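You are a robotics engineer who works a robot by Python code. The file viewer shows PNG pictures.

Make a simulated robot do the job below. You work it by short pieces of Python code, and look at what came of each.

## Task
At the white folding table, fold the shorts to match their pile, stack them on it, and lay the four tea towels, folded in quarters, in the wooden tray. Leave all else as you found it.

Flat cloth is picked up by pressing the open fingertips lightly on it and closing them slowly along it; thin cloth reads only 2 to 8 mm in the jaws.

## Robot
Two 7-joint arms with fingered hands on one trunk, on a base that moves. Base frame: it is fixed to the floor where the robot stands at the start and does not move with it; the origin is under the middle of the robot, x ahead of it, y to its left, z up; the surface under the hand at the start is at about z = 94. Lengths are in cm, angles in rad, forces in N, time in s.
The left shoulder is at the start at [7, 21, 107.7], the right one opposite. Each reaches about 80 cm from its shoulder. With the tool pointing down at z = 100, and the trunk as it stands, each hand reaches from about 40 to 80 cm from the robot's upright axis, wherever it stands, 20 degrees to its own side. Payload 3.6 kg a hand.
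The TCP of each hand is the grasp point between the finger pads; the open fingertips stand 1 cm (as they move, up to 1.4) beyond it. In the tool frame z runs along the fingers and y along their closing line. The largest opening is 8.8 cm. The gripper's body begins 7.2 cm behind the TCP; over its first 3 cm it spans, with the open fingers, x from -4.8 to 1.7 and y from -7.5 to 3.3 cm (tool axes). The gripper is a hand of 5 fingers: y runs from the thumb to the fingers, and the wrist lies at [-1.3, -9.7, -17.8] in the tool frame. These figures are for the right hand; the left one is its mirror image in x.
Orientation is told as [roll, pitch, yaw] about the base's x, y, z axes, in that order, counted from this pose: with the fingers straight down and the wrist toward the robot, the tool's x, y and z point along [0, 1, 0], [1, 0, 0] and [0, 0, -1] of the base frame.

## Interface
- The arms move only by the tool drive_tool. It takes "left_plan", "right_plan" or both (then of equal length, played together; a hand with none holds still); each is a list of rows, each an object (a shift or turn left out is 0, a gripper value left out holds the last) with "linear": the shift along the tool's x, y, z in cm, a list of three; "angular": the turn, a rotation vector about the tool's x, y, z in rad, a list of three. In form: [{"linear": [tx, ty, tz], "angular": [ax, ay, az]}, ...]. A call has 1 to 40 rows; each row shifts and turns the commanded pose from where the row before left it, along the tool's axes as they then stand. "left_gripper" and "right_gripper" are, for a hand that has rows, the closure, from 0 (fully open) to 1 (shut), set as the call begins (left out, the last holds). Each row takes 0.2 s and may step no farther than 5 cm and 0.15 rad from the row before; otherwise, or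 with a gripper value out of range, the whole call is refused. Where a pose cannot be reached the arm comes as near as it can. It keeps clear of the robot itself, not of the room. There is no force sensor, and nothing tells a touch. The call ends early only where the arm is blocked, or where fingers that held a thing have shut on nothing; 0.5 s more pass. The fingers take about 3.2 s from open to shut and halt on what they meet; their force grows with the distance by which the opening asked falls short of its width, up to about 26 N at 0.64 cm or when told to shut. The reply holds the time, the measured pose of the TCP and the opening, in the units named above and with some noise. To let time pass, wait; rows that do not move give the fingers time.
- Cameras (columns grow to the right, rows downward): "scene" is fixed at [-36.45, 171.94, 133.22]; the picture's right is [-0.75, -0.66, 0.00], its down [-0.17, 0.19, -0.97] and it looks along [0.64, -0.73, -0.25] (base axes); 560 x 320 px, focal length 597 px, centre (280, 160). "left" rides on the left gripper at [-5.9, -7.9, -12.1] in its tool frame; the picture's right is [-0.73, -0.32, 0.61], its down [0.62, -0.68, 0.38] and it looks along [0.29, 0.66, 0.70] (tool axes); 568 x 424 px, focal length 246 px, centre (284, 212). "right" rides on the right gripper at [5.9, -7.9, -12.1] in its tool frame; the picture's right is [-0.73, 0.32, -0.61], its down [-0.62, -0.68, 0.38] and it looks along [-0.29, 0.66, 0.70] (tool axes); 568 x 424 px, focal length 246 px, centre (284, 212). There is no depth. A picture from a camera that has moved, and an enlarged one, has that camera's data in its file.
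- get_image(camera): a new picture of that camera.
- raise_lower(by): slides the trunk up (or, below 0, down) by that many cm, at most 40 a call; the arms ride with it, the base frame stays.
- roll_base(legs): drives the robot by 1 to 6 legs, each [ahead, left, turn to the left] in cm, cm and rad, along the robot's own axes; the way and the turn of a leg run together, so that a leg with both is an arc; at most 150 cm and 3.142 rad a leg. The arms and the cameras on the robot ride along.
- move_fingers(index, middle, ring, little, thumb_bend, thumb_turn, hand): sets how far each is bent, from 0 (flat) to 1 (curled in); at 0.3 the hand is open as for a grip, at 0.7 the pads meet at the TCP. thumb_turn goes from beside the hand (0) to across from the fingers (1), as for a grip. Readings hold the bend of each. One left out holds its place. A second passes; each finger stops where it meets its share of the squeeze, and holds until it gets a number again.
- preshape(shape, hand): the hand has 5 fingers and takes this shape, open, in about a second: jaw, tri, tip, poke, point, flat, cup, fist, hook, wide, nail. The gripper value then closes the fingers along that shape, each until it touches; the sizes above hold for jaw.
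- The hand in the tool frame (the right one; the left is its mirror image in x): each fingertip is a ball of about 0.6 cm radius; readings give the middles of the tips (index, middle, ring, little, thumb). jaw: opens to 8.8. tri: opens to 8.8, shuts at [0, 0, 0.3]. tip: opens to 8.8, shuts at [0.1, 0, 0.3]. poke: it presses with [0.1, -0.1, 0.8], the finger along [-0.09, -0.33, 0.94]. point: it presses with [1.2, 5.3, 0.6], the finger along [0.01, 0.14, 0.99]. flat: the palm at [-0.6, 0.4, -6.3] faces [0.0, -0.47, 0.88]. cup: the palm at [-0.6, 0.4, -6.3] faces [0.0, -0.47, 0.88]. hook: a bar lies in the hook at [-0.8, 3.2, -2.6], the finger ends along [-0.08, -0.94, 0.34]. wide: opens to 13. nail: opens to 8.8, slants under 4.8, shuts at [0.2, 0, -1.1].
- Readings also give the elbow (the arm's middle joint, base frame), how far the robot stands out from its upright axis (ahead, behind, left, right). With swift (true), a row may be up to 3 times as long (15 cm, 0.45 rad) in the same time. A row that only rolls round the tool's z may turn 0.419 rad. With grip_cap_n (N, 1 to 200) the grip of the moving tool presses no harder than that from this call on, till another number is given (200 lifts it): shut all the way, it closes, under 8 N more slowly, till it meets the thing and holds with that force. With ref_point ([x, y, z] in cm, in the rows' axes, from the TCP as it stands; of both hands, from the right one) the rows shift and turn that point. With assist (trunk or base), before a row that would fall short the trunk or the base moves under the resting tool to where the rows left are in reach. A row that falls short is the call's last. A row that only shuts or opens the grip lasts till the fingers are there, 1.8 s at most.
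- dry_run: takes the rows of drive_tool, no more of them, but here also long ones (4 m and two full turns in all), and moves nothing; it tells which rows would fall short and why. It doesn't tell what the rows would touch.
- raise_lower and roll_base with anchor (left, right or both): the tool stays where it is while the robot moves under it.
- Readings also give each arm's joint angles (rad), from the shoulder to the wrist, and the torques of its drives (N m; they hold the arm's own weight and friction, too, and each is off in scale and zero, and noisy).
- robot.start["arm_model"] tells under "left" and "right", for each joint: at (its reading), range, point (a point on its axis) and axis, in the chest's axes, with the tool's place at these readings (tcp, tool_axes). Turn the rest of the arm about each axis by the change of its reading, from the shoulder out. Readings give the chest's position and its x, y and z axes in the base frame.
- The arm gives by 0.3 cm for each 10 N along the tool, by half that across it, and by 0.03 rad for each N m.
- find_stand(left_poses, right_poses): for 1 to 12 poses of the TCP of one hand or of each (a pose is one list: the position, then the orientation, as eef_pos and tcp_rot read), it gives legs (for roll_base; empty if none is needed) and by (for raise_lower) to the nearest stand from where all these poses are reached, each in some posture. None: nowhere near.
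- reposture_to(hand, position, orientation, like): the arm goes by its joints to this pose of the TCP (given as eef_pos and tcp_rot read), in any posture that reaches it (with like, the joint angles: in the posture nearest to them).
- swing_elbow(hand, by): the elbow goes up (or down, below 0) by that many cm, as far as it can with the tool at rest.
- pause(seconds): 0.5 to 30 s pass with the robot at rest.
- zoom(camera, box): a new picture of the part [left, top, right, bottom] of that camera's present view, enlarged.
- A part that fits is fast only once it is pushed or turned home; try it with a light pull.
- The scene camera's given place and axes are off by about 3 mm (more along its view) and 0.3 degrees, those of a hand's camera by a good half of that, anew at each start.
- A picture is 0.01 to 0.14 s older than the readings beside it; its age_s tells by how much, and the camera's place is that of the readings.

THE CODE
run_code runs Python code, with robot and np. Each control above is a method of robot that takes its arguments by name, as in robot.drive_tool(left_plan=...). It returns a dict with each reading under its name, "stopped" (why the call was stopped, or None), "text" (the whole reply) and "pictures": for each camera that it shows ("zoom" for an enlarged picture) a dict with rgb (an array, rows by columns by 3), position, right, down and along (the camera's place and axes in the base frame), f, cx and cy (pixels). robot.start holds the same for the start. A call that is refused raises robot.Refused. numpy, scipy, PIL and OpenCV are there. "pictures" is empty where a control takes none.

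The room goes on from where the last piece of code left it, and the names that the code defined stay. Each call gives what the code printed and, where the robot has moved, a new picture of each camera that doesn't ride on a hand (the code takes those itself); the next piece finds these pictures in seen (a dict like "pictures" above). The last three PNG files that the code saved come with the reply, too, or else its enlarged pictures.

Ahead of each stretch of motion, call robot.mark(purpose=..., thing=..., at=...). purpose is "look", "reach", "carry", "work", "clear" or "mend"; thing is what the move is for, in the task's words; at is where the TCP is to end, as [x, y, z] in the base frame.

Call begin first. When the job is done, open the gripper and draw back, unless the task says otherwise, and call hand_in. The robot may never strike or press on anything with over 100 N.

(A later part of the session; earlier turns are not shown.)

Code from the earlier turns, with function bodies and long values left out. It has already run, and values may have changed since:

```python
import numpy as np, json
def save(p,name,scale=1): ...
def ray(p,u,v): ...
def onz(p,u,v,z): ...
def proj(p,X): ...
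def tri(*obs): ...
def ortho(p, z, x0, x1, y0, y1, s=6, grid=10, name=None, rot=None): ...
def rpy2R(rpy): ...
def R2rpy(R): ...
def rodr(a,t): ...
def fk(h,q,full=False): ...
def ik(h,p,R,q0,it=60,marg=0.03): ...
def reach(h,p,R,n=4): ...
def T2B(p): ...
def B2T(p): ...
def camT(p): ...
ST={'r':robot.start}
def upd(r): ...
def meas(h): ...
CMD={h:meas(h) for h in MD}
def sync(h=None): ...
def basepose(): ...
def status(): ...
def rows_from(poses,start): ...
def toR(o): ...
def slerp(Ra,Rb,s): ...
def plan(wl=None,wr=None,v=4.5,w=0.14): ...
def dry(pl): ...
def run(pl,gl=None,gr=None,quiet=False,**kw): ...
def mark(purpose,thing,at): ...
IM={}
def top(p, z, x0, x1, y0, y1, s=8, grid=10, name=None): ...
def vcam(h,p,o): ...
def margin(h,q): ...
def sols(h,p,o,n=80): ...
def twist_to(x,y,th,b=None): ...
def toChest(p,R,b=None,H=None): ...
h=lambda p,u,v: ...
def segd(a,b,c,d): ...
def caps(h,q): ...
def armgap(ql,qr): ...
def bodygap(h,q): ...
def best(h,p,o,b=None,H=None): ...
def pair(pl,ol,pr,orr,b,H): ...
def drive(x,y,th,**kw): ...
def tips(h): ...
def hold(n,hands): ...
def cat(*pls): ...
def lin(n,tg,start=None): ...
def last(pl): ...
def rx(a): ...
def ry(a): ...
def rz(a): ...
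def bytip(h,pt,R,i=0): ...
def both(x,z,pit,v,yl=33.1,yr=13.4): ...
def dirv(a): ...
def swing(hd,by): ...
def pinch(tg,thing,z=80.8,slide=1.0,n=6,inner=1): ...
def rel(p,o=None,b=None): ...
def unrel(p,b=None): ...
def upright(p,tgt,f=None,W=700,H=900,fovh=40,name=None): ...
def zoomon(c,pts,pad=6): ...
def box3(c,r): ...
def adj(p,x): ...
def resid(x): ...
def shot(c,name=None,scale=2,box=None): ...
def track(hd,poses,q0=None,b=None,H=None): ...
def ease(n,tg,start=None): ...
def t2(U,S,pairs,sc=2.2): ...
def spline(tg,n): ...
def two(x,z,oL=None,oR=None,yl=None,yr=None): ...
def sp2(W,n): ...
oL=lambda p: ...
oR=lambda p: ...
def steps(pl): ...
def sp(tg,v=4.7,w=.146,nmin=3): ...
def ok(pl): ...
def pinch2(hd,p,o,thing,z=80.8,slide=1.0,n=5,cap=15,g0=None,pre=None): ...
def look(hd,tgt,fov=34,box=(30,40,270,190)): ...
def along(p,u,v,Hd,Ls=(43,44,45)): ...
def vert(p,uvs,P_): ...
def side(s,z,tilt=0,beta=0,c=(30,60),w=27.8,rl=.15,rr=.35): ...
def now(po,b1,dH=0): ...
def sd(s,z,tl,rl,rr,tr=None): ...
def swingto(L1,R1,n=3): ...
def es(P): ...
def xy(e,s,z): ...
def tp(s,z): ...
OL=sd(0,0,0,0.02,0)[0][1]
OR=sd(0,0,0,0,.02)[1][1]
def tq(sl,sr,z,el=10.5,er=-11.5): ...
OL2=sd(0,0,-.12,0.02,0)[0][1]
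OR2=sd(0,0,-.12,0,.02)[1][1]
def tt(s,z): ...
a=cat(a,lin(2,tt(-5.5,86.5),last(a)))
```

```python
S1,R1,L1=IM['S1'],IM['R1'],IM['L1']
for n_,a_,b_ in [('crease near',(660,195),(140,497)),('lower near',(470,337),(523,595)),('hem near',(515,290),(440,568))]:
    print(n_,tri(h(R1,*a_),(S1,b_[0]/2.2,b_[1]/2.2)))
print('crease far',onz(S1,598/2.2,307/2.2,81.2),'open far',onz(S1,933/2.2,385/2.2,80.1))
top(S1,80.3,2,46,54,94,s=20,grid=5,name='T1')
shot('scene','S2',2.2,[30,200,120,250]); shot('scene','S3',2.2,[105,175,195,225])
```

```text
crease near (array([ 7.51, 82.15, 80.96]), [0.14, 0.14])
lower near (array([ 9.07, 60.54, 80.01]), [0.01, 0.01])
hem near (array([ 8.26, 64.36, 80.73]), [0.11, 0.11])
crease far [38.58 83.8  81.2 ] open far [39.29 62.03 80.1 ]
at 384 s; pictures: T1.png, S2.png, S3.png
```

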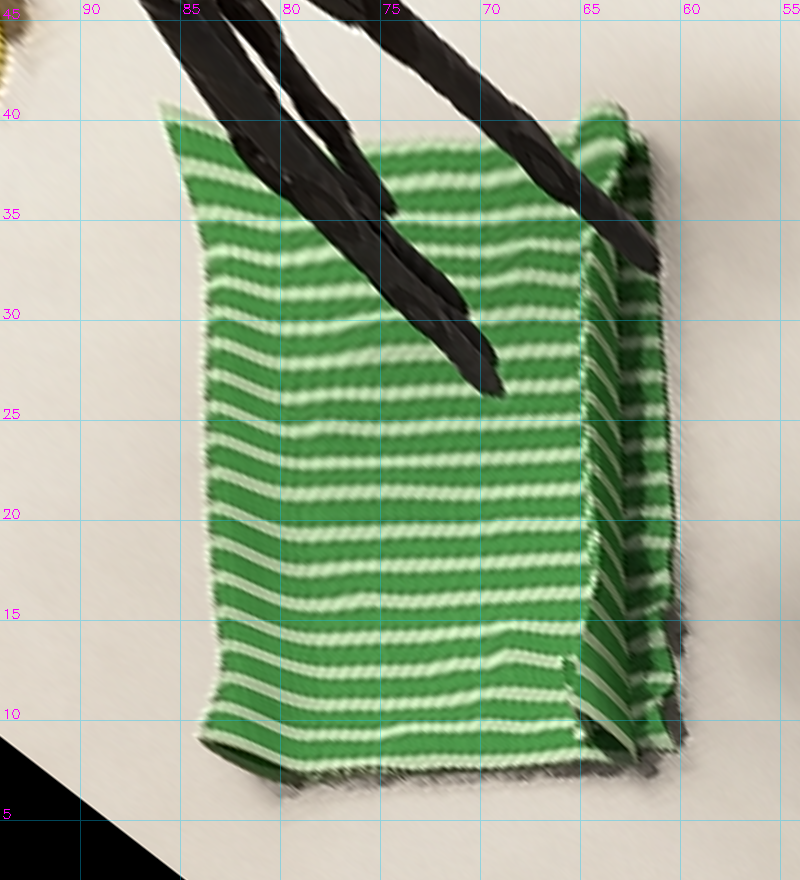

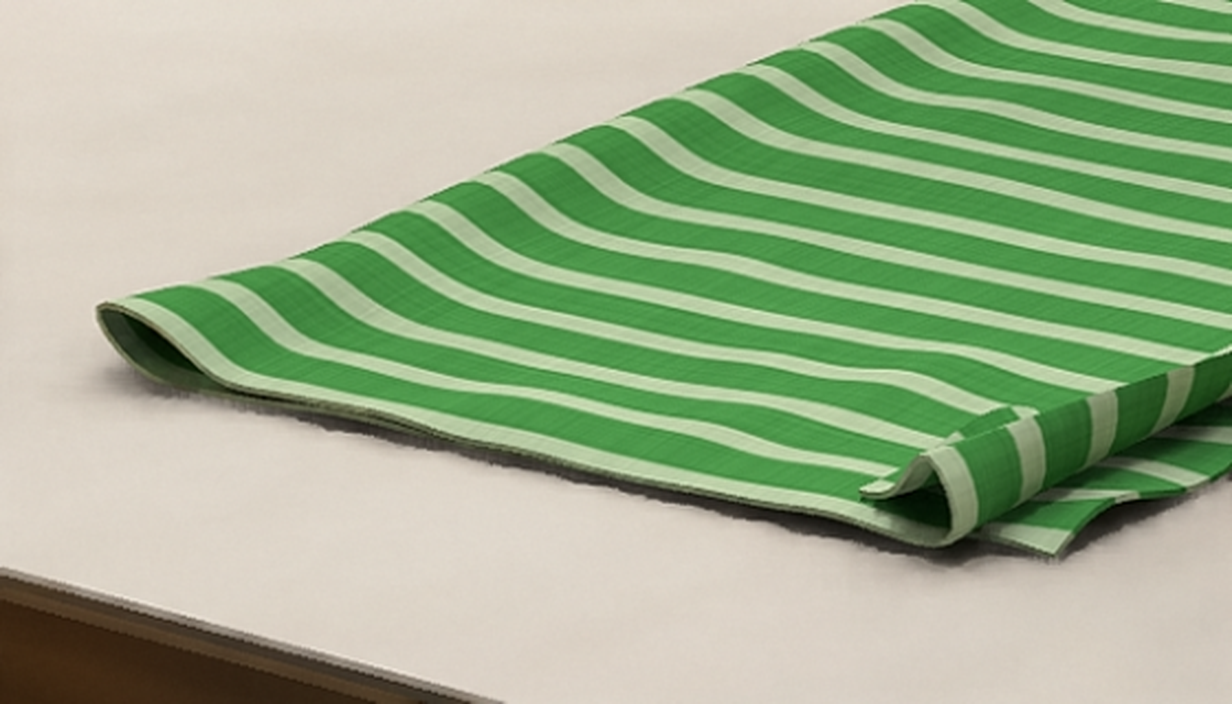

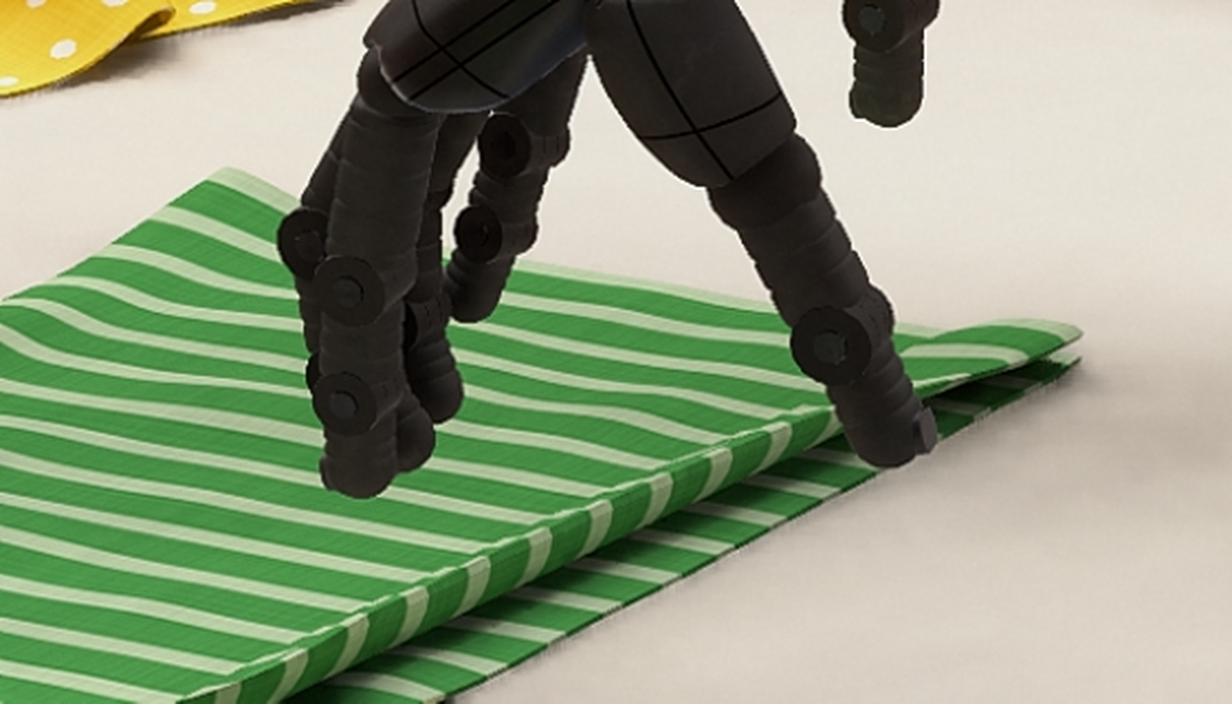

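```python
bet=.04
OL=sd(0,0,0,0.02,0)[0][1]; OR=sd(0,0,0,0,.04)[1][1]
gL=np.array([35,82.5,0]); gR=np.array([11.3,81.5,0]); Z_=lambda z:np.array([0,0,z])
a=sp(dict(left=[((CMD['left'][0]+gL+Z_(90))/2,OL),(gL+Z_(83),OL)],right=[((CMD['right'][0]+gR+Z_(90))/2,OR),(gR+Z_(83),OR)]),v=4.2,nmin=8)
a=cat(a,lin(3,dict(left=(gL+Z_(80.9),OL),right=(gR+Z_(80.85),OR)),last(a)))
if ok(a):
    mark('mend','tea towel',gL+Z_(80.9))
    if run(a,gl=.6,gr=.6):
        shot('left','L2'); 
        a=lin(6,dict(left=(gL+[0,-1,80.9],None),right=(gR+[0,-1,80.85],None))); a=cat(a,lin(3,dict(left=(None,None),right=(None,None)),last(a)))
        run(a,gl=1,gr=1,grip_cap_n=200)
        print(ST['r']['left_fingertips'],ST['r']['right_fingertips'])
        shot('left','L1'); shot('right','R1')
```

```text
13 rows: every row is in reach
left fingertips at the last pose, as now bent (base frame): [[100.0, 79.6, 80.4], [100.3, 78.2, 80.5], [100.5, 76.9, 80.8], [100.9, 75.7, 82.3], [109.2, 81.5, 80.5]]
right fingertips at the last pose, as now bent (base frame): [[103.0, 105.1, 80.5], [103.3, 103.7, 80.6], [103.8, 102.4, 81.0], [103.7, 101.1, 82.4], [93.9, 102.2, 80.7]]
t 387.4 stopped None base [-21.03  73.77  -0.22] H 121.21 out [58.0, 27.0, 49.0, 28.0]
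  left [35.25 82.56 81.1 ] [ 0.02 -0.01 -1.53] w 3.43 err [0.25 0.06 0.2 ] q [ 1.1   0.85 -1.57  1.35  1.97 -0.75 -1.15] elb [ 14.74 108.84 111.1 ]
  right [11.33 81.64 81.06] [-0.04  0.    1.61] w 3.53 err [0.03 0.14 0.21] q [ 1.73 -0.3  -2.51  1.73 -0.51 -0.12  2.18] elb [ 11.66  55.8  123.3 ]
t 389.9 stopped None base [-21.03  73.77  -0.22] H 121.14 out [58.0, 27.0, 48.0, 28.0]
  left [35.2  81.54 81.14] [ 0.02 -0.   -1.54] w 0.0 err [0.2  0.04 0.24] q [ 1.11  0.83 -1.58  1.36  1.95 -0.74 -1.11] elb [ 15.05 108.37 111.  ]
  right [11.33 80.62 81.05] [-0.04  0.    1.61] w 0.0 err [0.03 0.12 0.2 ] q [ 1.72 -0.26 -2.5   1.76 -0.42 -0.12  2.05] elb [ 11.8   54.54 123.1 ]
[[-0.49, 0.45, 0.47], [0.73, 0.34, 0.3], [2.42, -0.14, 0.07], [3.68, 0.0, -1.01], [0.0, -0.79, 0.37]] [[0.55, 0.04, 0.37], [-0.88, 0.1, 0.44], [-2.29, -0.15, -0.04], [-3.45, -0.1, -1.06], [-0.27, -0.73, 0.2]]
at 390 s; pictures: scene, L2.png, L1.png, R1.png
```

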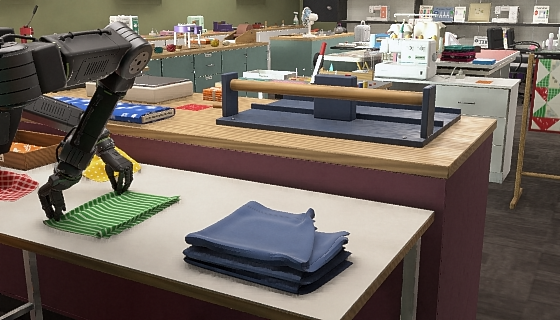

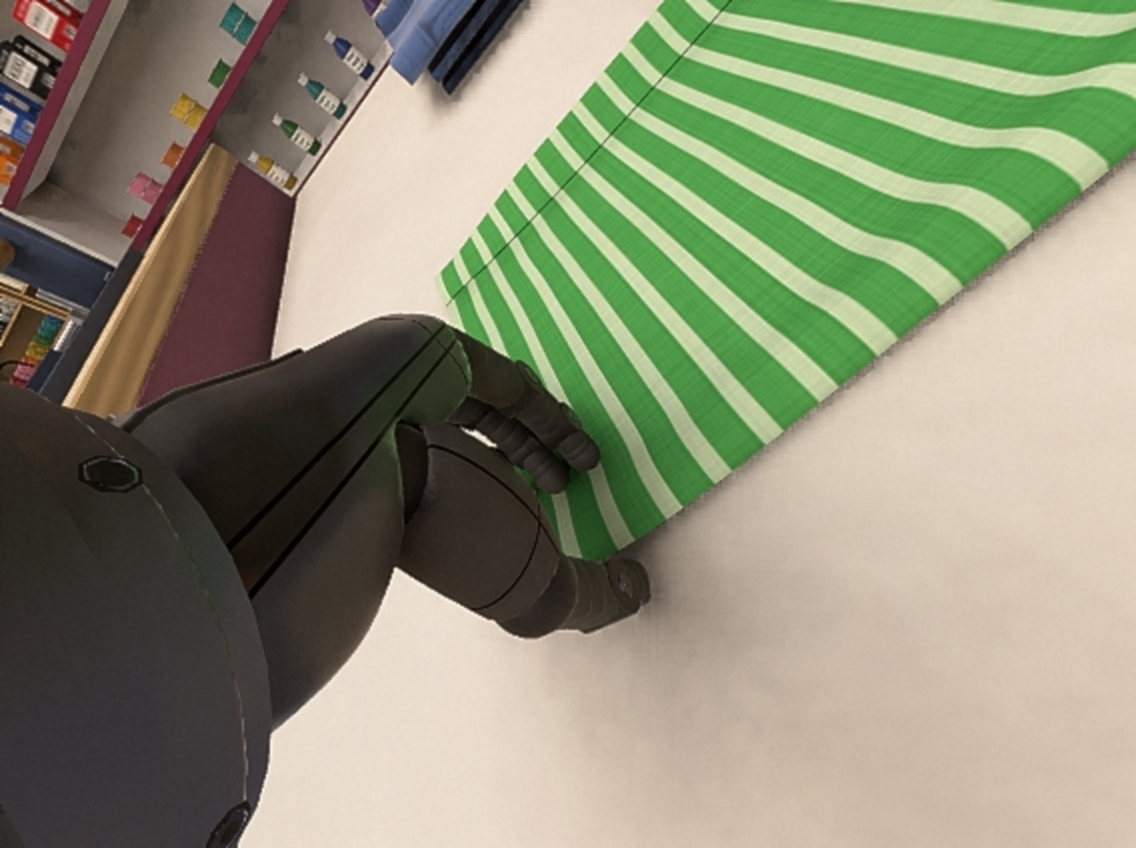

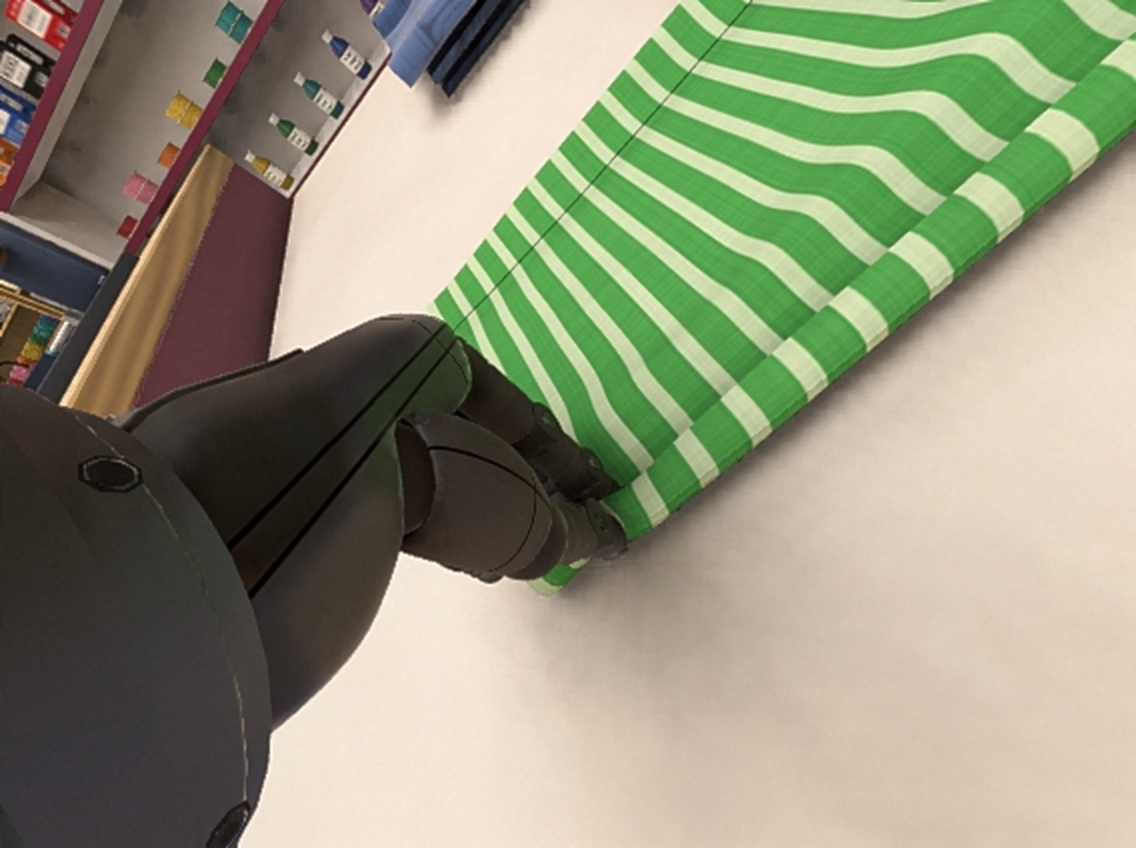

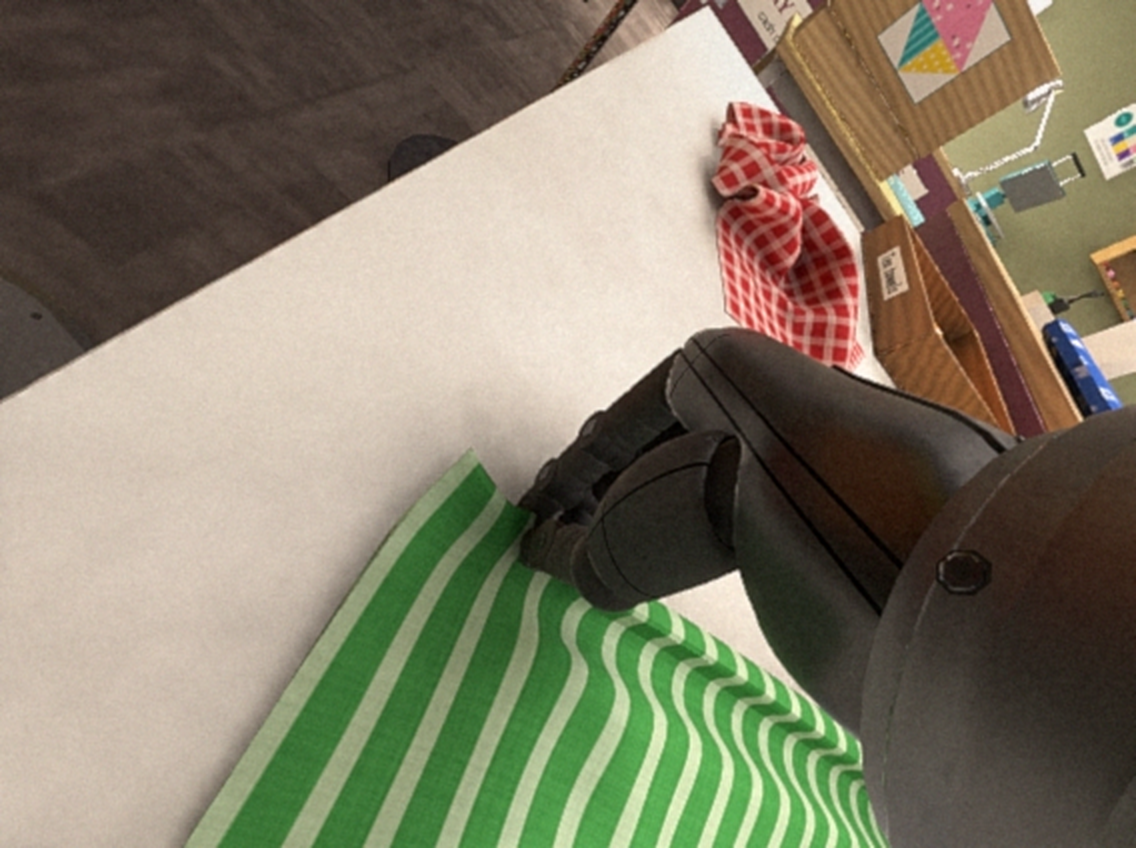

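```python
mark('mend','tea towel',gL+[0,-2,85])
run(ease(3,dict(left=(gL+[0,-2,84.5],None),right=(gR+[0,-2,84.5],None))))
shot('right','R1'); shot('scene','S1',2.2,[20,150,200,260])
```

```text
t 391.3 stopped None base [-21.02  73.77  -0.22] H 121.08 out [59.0, 27.0, 49.0, 27.0]
  left [35.19 80.65 84.32] [ 0.02 -0.   -1.54] w 0.0 err [ 0.19  0.15 -0.18] q [ 1.21  0.86 -1.63  1.45  1.93 -0.76 -1.02] elb [ 15.47 108.89 113.  ]
  right [11.37 79.63 84.54] [-0.04  0.    1.61] w 0.0 err [0.07 0.13 0.04] q [ 1.82 -0.2  -2.45  1.86 -0.24 -0.1   1.88] elb [ 11.51  52.76 126.2 ]
at 391 s; pictures: scene, R1.png, S1.png
```

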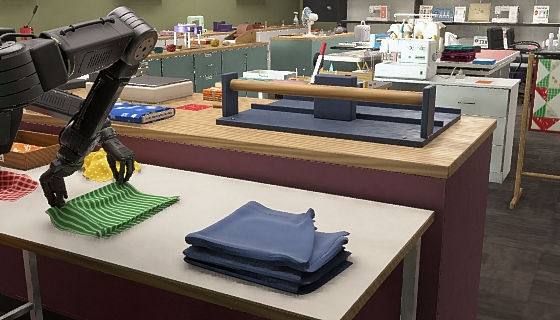

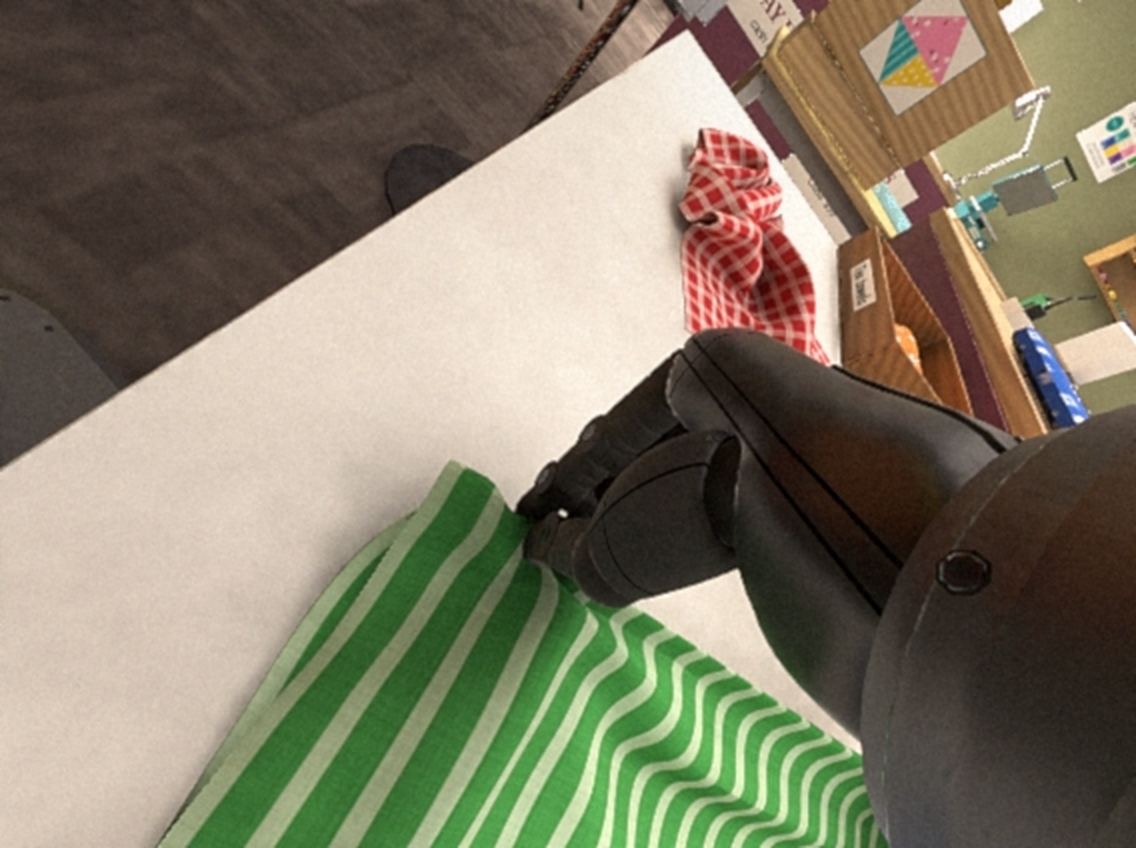

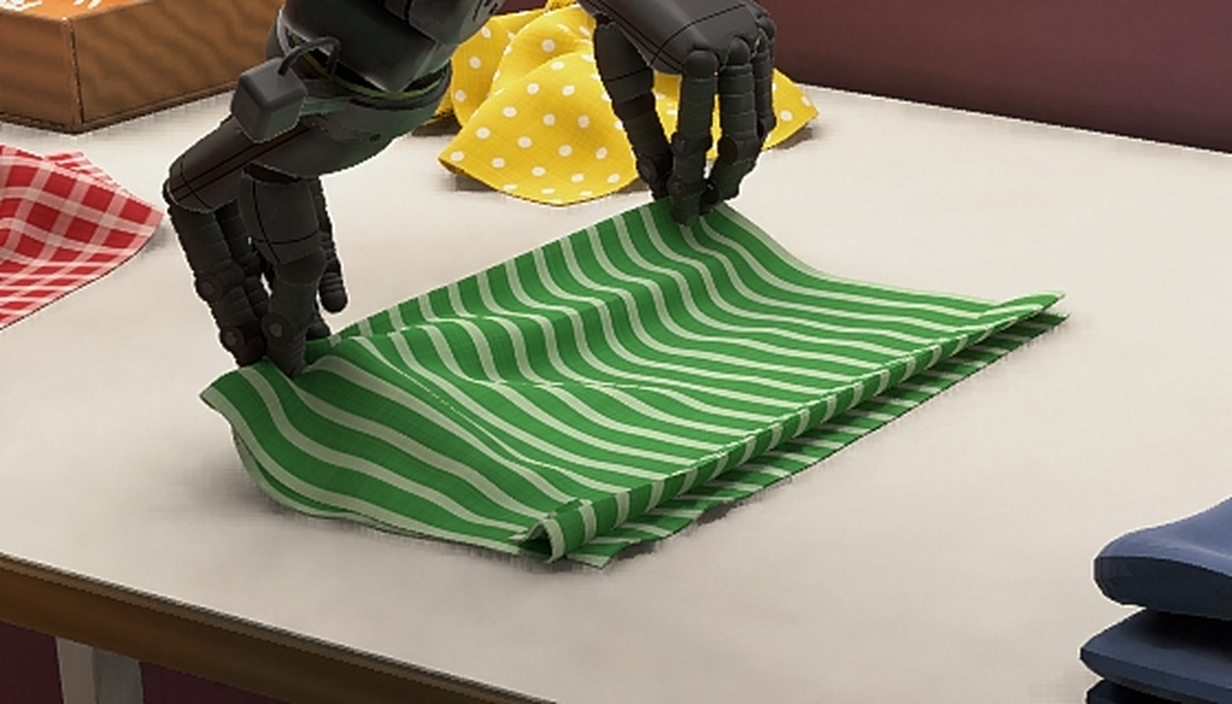

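```python
cS=np.array([23.3,62.]); wS=23.75
W=[sd(13.5,92,0,.08,.12),sd(7,100,0,.15,.22),sd(1,109,0,.25,.35)]
pl=sp(dict(left=[w[0] for w in W],right=[w[1] for w in W]),v=3)
if ok(pl):
    mark('mend','tea towel',W[-1][0][0]); run(pl)
    shot('scene','S1',2.2,[40,90,260,260]); shot('left','L1')
```

```text
15 rows: every row is in reach
left fingertips at the last pose, as now bent (base frame): [[85.6, 76.4, 108.3], [85.9, 75.4, 108.7], [86.7, 74.0, 109.4], [86.9, 73.0, 110.7], [86.7, 76.3, 108.5]]
right fingertips at the last pose, as now bent (base frame): [[80.0, 99.7, 108.5], [80.4, 98.3, 109.0], [80.4, 97.2, 109.8], [80.7, 96.5, 111.1], [79.5, 98.9, 108.9]]
t 395.0 stopped None base [-21.02  73.77  -0.22] H 121.17 out [61.0, 27.0, 41.0, 41.0]
  left [ 35.29  63.51 108.89] [ 0.25  0.   -1.53] w 0.0 err [ 0.17  0.04 -0.11] q [ 1.72  0.56 -1.6   1.61  1.64 -0.93 -0.32] elb [ 20.21 100.09 125.1 ]
  right [ 11.45  62.52 109.01] [-0.35  0.    1.61] w 0.0 err [ 0.05 -0.    0.01] q [ 2.7   0.48 -2.57  2.44  0.07  0.17  1.42] elb [ -7.95  36.1  145.5 ]
at 396 s; pictures: scene, S1.png, L1.png
```

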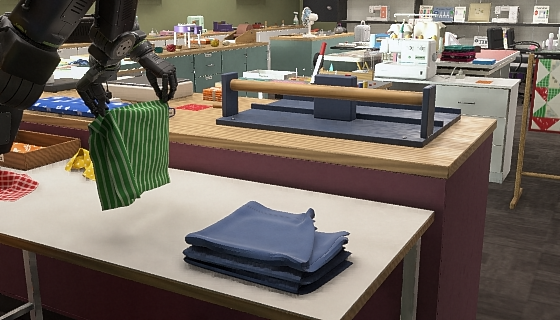

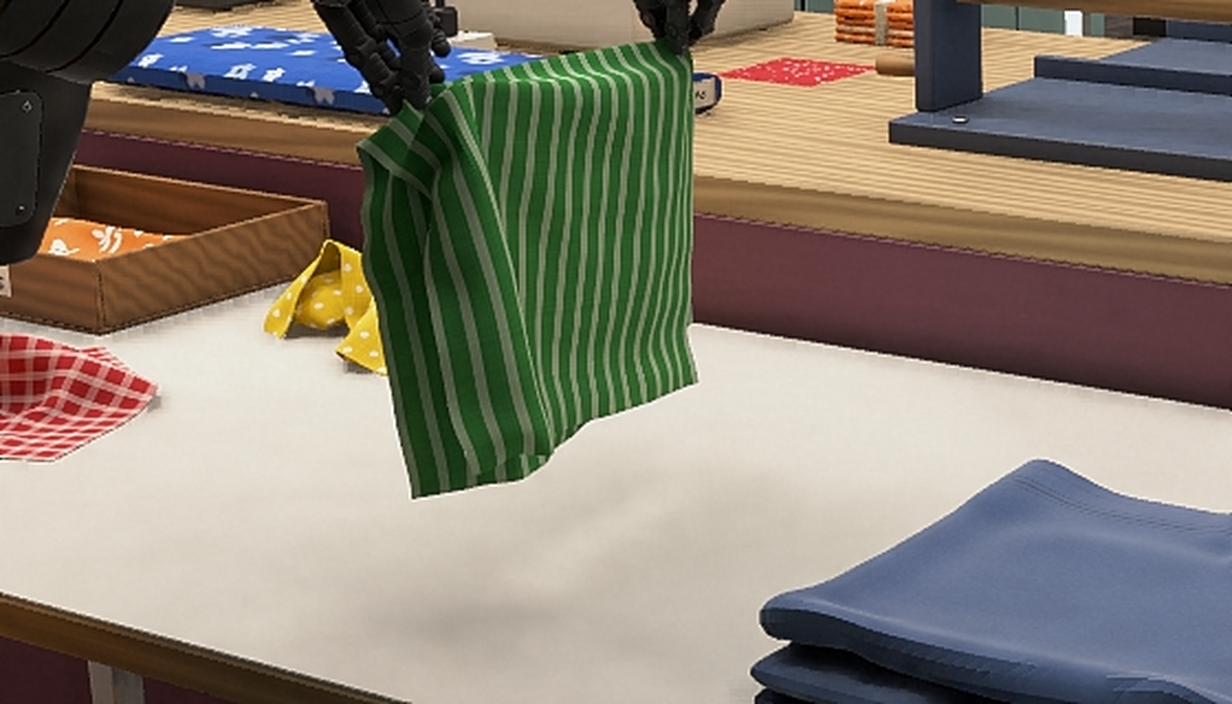

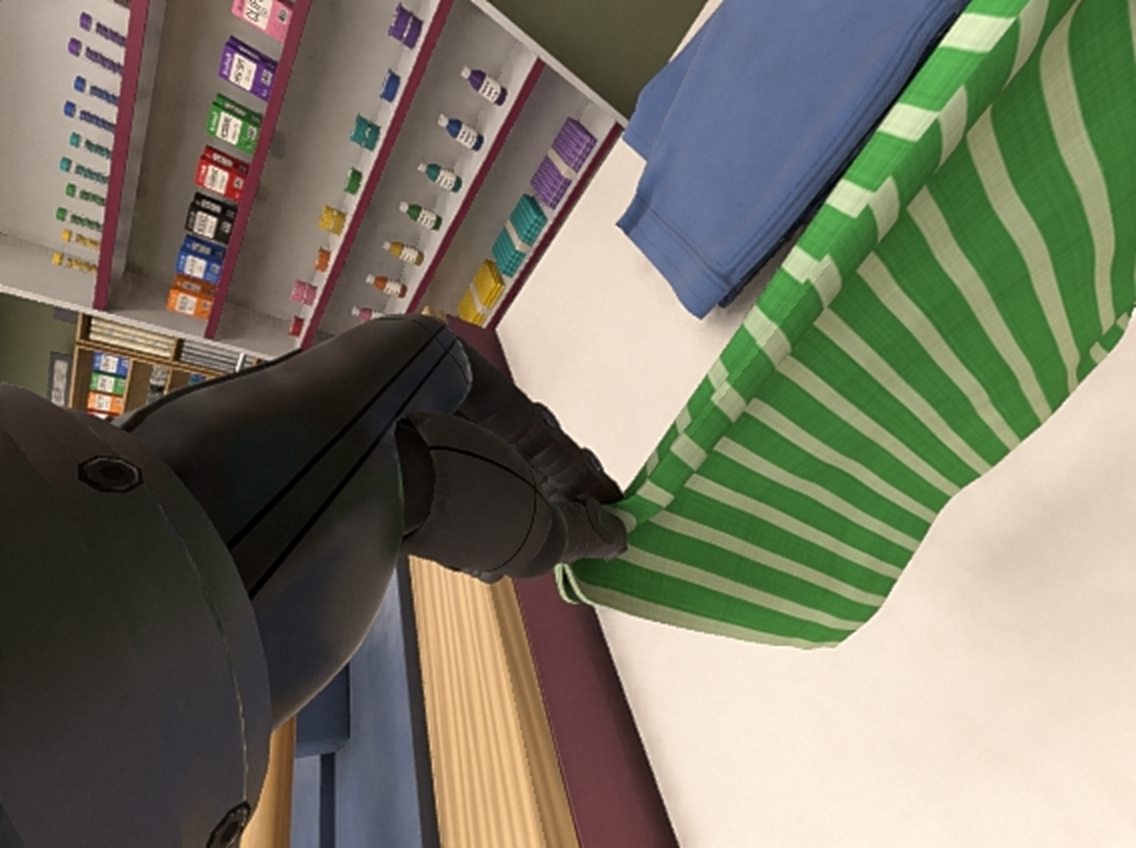

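```python
wS=24.0
W=[sd(-1.5,105.5,0,.22,.32),sd(2.5,101.7,-.03,.2,.3),sd(9.5,96.3,-.08,.15,.25),sd(16.5,89.8,-.15,.1,.18),sd(22.8,82.3,-.25,.05,.1)]
pl=sp(dict(left=[w[0] for w in W],right=[w[1] for w in W]),v=2.6)
if ok(pl):
    mark('mend','tea towel',W[-1][0][0]); run(pl)
    shot('scene','S1',2.2,[0,130,220,270]); shot('left','L1'); shot('right','R1')
```

```text
24 rows: every row is in reach
left fingertips at the last pose, as now bent (base frame): [[106.5, 81.8, 81.8], [107.0, 80.7, 82.0], [107.8, 79.3, 82.2], [108.3, 78.1, 83.3], [107.7, 81.6, 81.6]]
right fingertips at the last pose, as now bent (base frame): [[101.0, 105.3, 82.0], [101.4, 103.8, 81.9], [101.6, 102.7, 82.6], [102.2, 101.7, 83.6], [100.6, 104.6, 82.4]]
t 403.8 stopped None base [-21.02  73.77  -0.22] H 121.23 out [56.0, 27.0, 52.0, 27.0]
  left [34.59 85.41 82.06] [ 0.05 -0.25 -1.53] w 0.0 err [ 0.21  0.15 -0.24] q [ 0.9   0.97 -1.36  1.35  2.29 -0.77 -1.55] elb [ 11.21 112.37 109.6 ]
  right [10.62 84.23 82.35] [-0.1   0.25  1.61] w 0.0 err [ 0.22 -0.07  0.05] q [ 0.88 -0.04 -1.59  1.68 -2.29  1.24  2.96] elb [  4.96  50.39 101.8 ]
at 404 s; pictures: scene, S1.png, L1.png, R1.png
```

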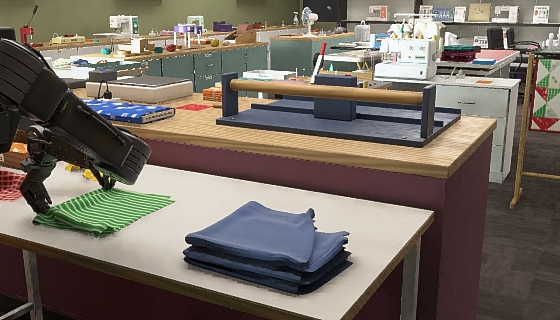

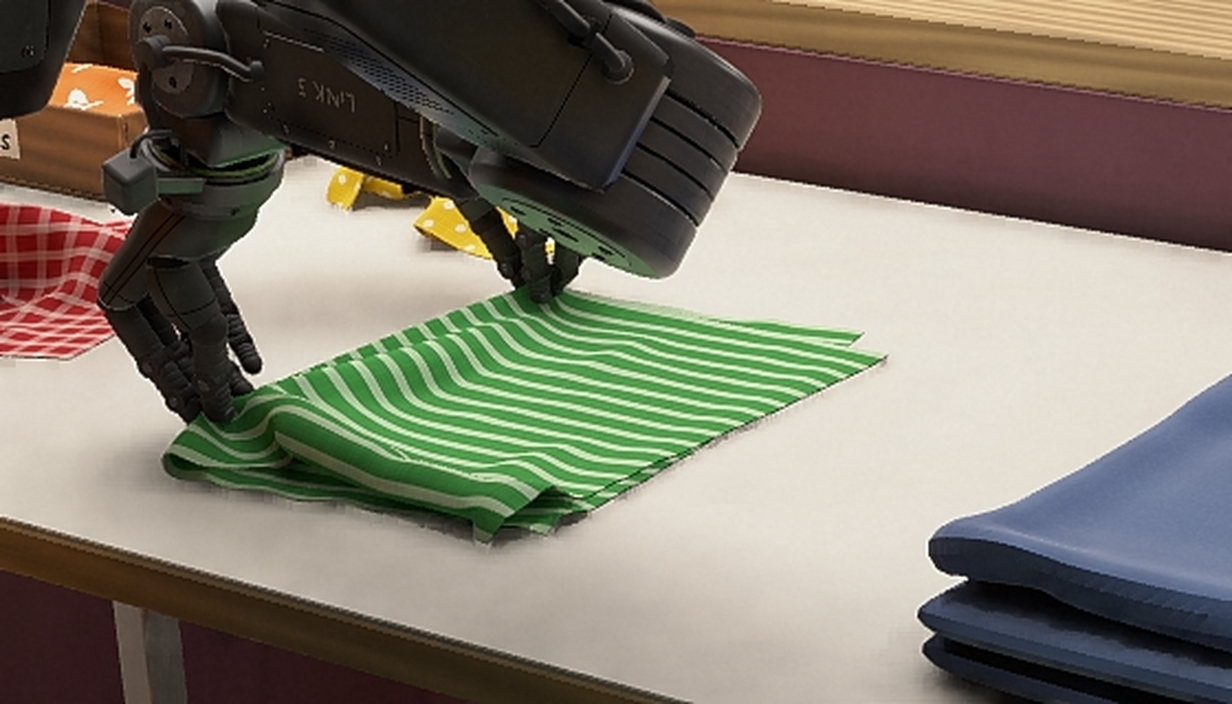

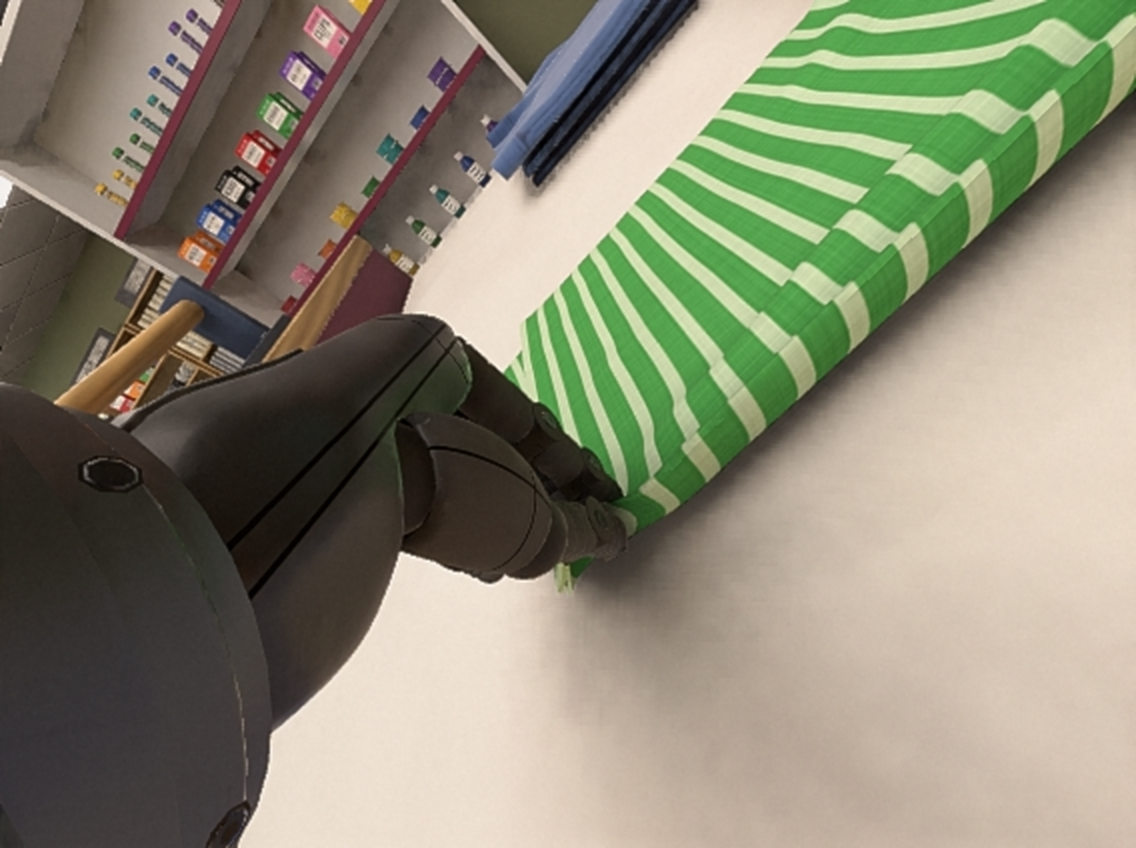

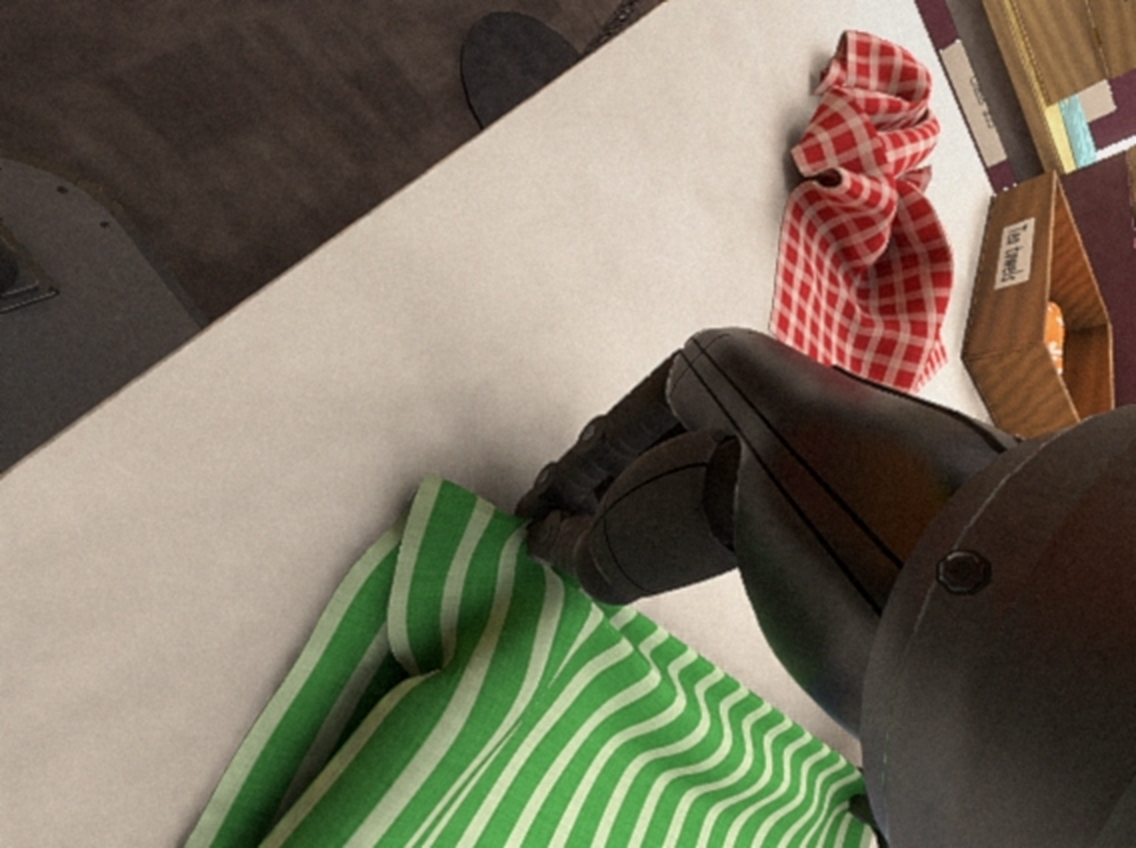

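```python
w1=sd(23.6,82.3,-.22,.05,.1); w3=sd(24,90,-.05,.08,.15)
a=lin(4,dict(left=w1[0],right=w1[1])); a=cat(a,ease(4,dict(left=w3[0],right=w3[1]),last(a)))
if ok(a):
    mark('clear','tea towel',w3[0][0]); run(a,gl=.66,gr=.66)
    shot('scene','S1',2.2,[10,150,200,260]); top(shot('right'),80.3,2,46,54,94,s=20,grid=5,name='T1'); top(shot('left'),80.3,2,46,54,94,s=20,grid=5,name='T2')
```

```text
8 rows: every row is in reach
left fingertips at the last pose, as now bent (base frame): [[107.8, 82.1, 89.4], [108.2, 81.0, 89.6], [109.0, 79.6, 90.0], [109.2, 78.4, 91.1], [109.0, 81.9, 89.4]]
right fingertips at the last pose, as now bent (base frame): [[102.2, 105.6, 89.7], [102.7, 104.1, 89.7], [102.7, 103.0, 90.4], [103.1, 102.0, 91.5], [101.8, 104.9, 90.0]]
t 406.6 stopped None base [-21.02  73.77  -0.22] H 121.15 out [57.0, 27.0, 54.0, 27.0]
  left [34.61 86.41 89.8 ] [ 0.08 -0.05 -1.53] w 3.15 err [ 0.28 -0.05 -0.2 ] q [ 1.21  1.09 -1.53  1.61  1.97 -0.81 -1.08] elb [ 11.63 114.33 115.4 ]
  right [10.41 85.45 90.05] [-0.15  0.05  1.6 ] w 3.18 err [ 0.06 -0.05  0.05] q [ 0.91  0.03 -1.47  1.9  -2.27  1.22  3.01] elb [  5.38  48.05 102.5 ]
at 407 s; pictures: scene, S1.png, T1.png, T2.png
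```

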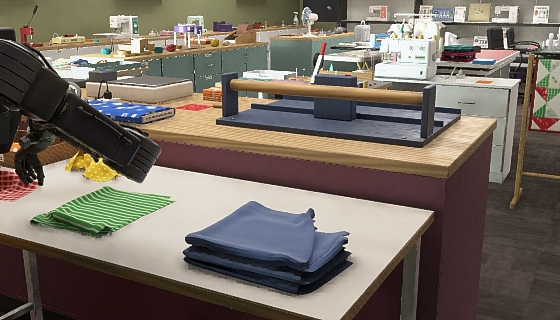

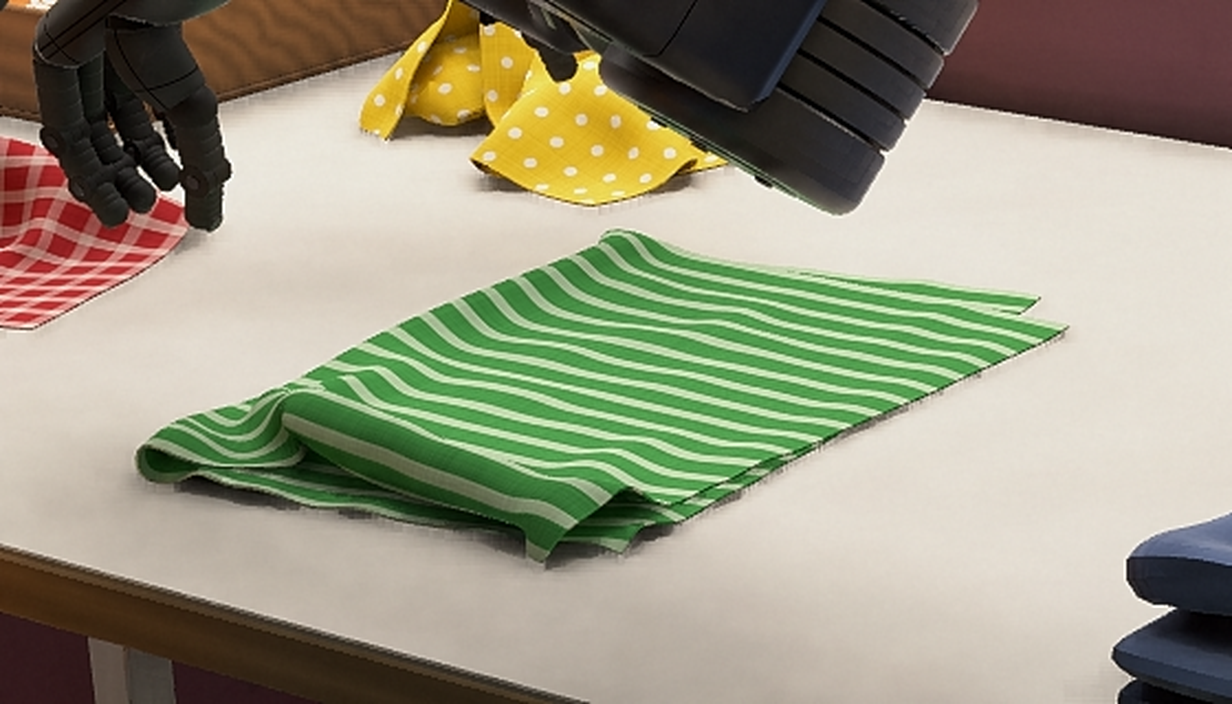

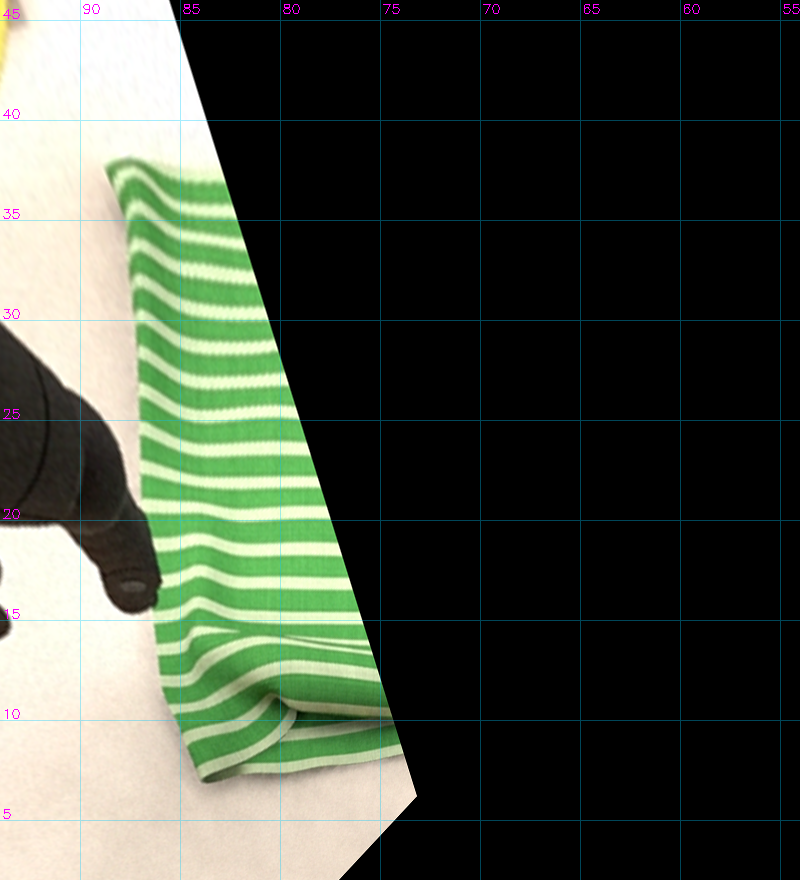

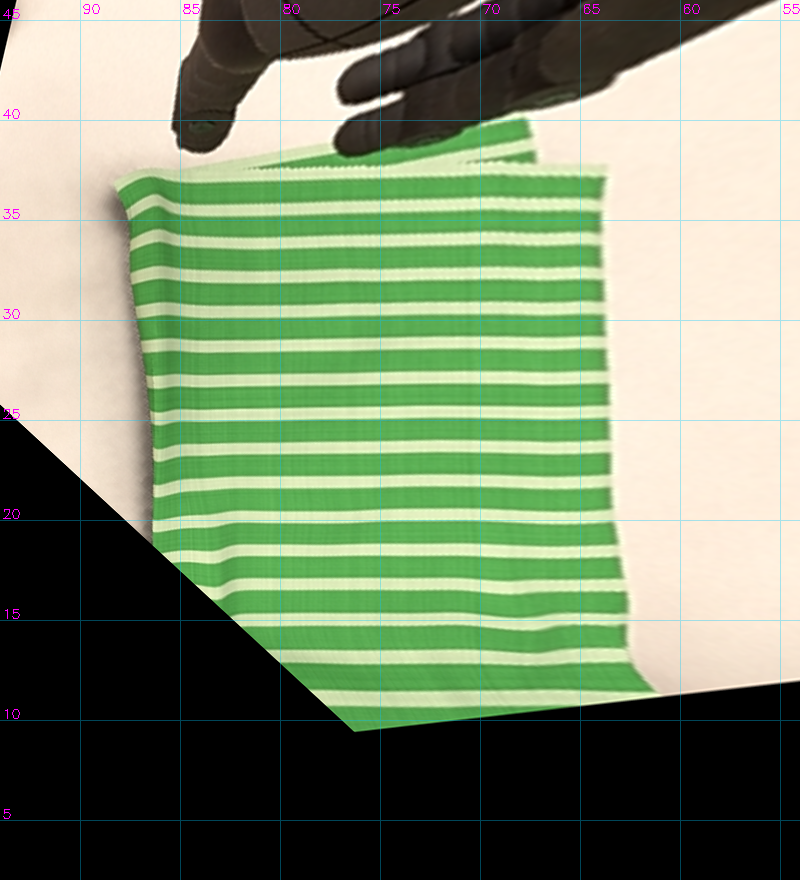

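```python
res=[]
P3=[((34.5,65.3,81),(10,65.6,81),.1),((34.5,83,99),(11,79,99),.18)]
for H_ in (112,121):
 for b_ in [(-21,73.8,-.22),(-26,74,-.22),(-30,74,-.22),(-26,80,-.45),(-30,72,0),(-24,84,-.6),(-28,82,-.3)]:
    ms=[];gs=[]
    for pl_,pr_,y_ in P3:
        ql,ml=best('left',pl_,[0,0,y_-.15],b_,H_); qr,mr=best('right',pr_,[0,0,y_+.15],b_,H_)
        ms+=[round(float(ml),2),round(float(mr),2)]
        gs.append((round(float(armgap(ql,qr)),1),round(float(bodygap('right',qr)),1)) if ql is not None and qr is not None else -1)
    res.append((min(ms),H_,b_,ms,gs))
for x in sorted(res,reverse=True): print(x)
shot('scene','S2',2.2,[65,210,125,245])
```

```text
(0.31, 121, (-28, 82, -0.3), [0.46, 0.47, 0.32, 0.31], [(9.2, 13.2), (9.0, 10.8)])
(0.29, 112, (-30, 74, -0.22), [0.47, 0.29, 0.35, 0.29], [(9.2, 12.6), (8.7, 11.1)])
(0.26, 121, (-30, 74, -0.22), [0.53, 0.34, 0.41, 0.26], [(9.2, 12.6), (9.0, 11.1)])
(0.24, 112, (-28, 82, -0.3), [0.4, 0.28, 0.24, 0.35], [(9.2, 13.3), (9.0, 10.8)])
(0.22, 121, (-26, 80, -0.45), [0.39, 0.46, 0.22, 0.3], [(9.2, 11.9), (9.0, 7.5)])
(0.17, 112, (-26, 74, -0.22), [0.38, 0.17, 0.28, 0.21], [(9.2, 8.6), (9.0, 7.2)])
(0.16, 112, (-30, 72, 0), [0.34, 0.16, 0.43, 0.19], [(8.5, 10.7), (8.3, 12.0)])
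(0.15, 121, (-26, 74, -0.22), [0.47, 0.24, 0.36, 0.15], [(9.2, 8.7), (9.0, 7.2)])
(0.15, 121, (-30, 72, 0), [0.24, 0.22, 0.46, 0.15], [(7.6, 10.7), (8.7, 12.0)])
(0.12, 112, (-26, 80, -0.45), [0.3, 0.33, 0.12, 0.35], [(9.2, 11.8), (9.0, 7.5)])
(0.08, 121, (-21, 73.8, -0.22), [0.33, 0.1, 0.25, 0.08], [(9.2, 3.8), (9.0, 2.2)])
(0.08, 121, (-24, 84, -0.6), [0.29, 0.53, 0.08, 0.37], [(9.2, 12.8), (9.0, 6.7)])
(0.06, 112, (-24, 84, -0.6), [0.2, 0.37, 0.06, 0.41], [(9.2, 12.8), (9.0, 6.7)])
(0.03, 112, (-21, 73.8, -0.22), [0.25, 0.03, 0.19, 0.1], [(9.2, 3.7), (9.0, 2.2)])
at 407 s; pictures: S2.png
```

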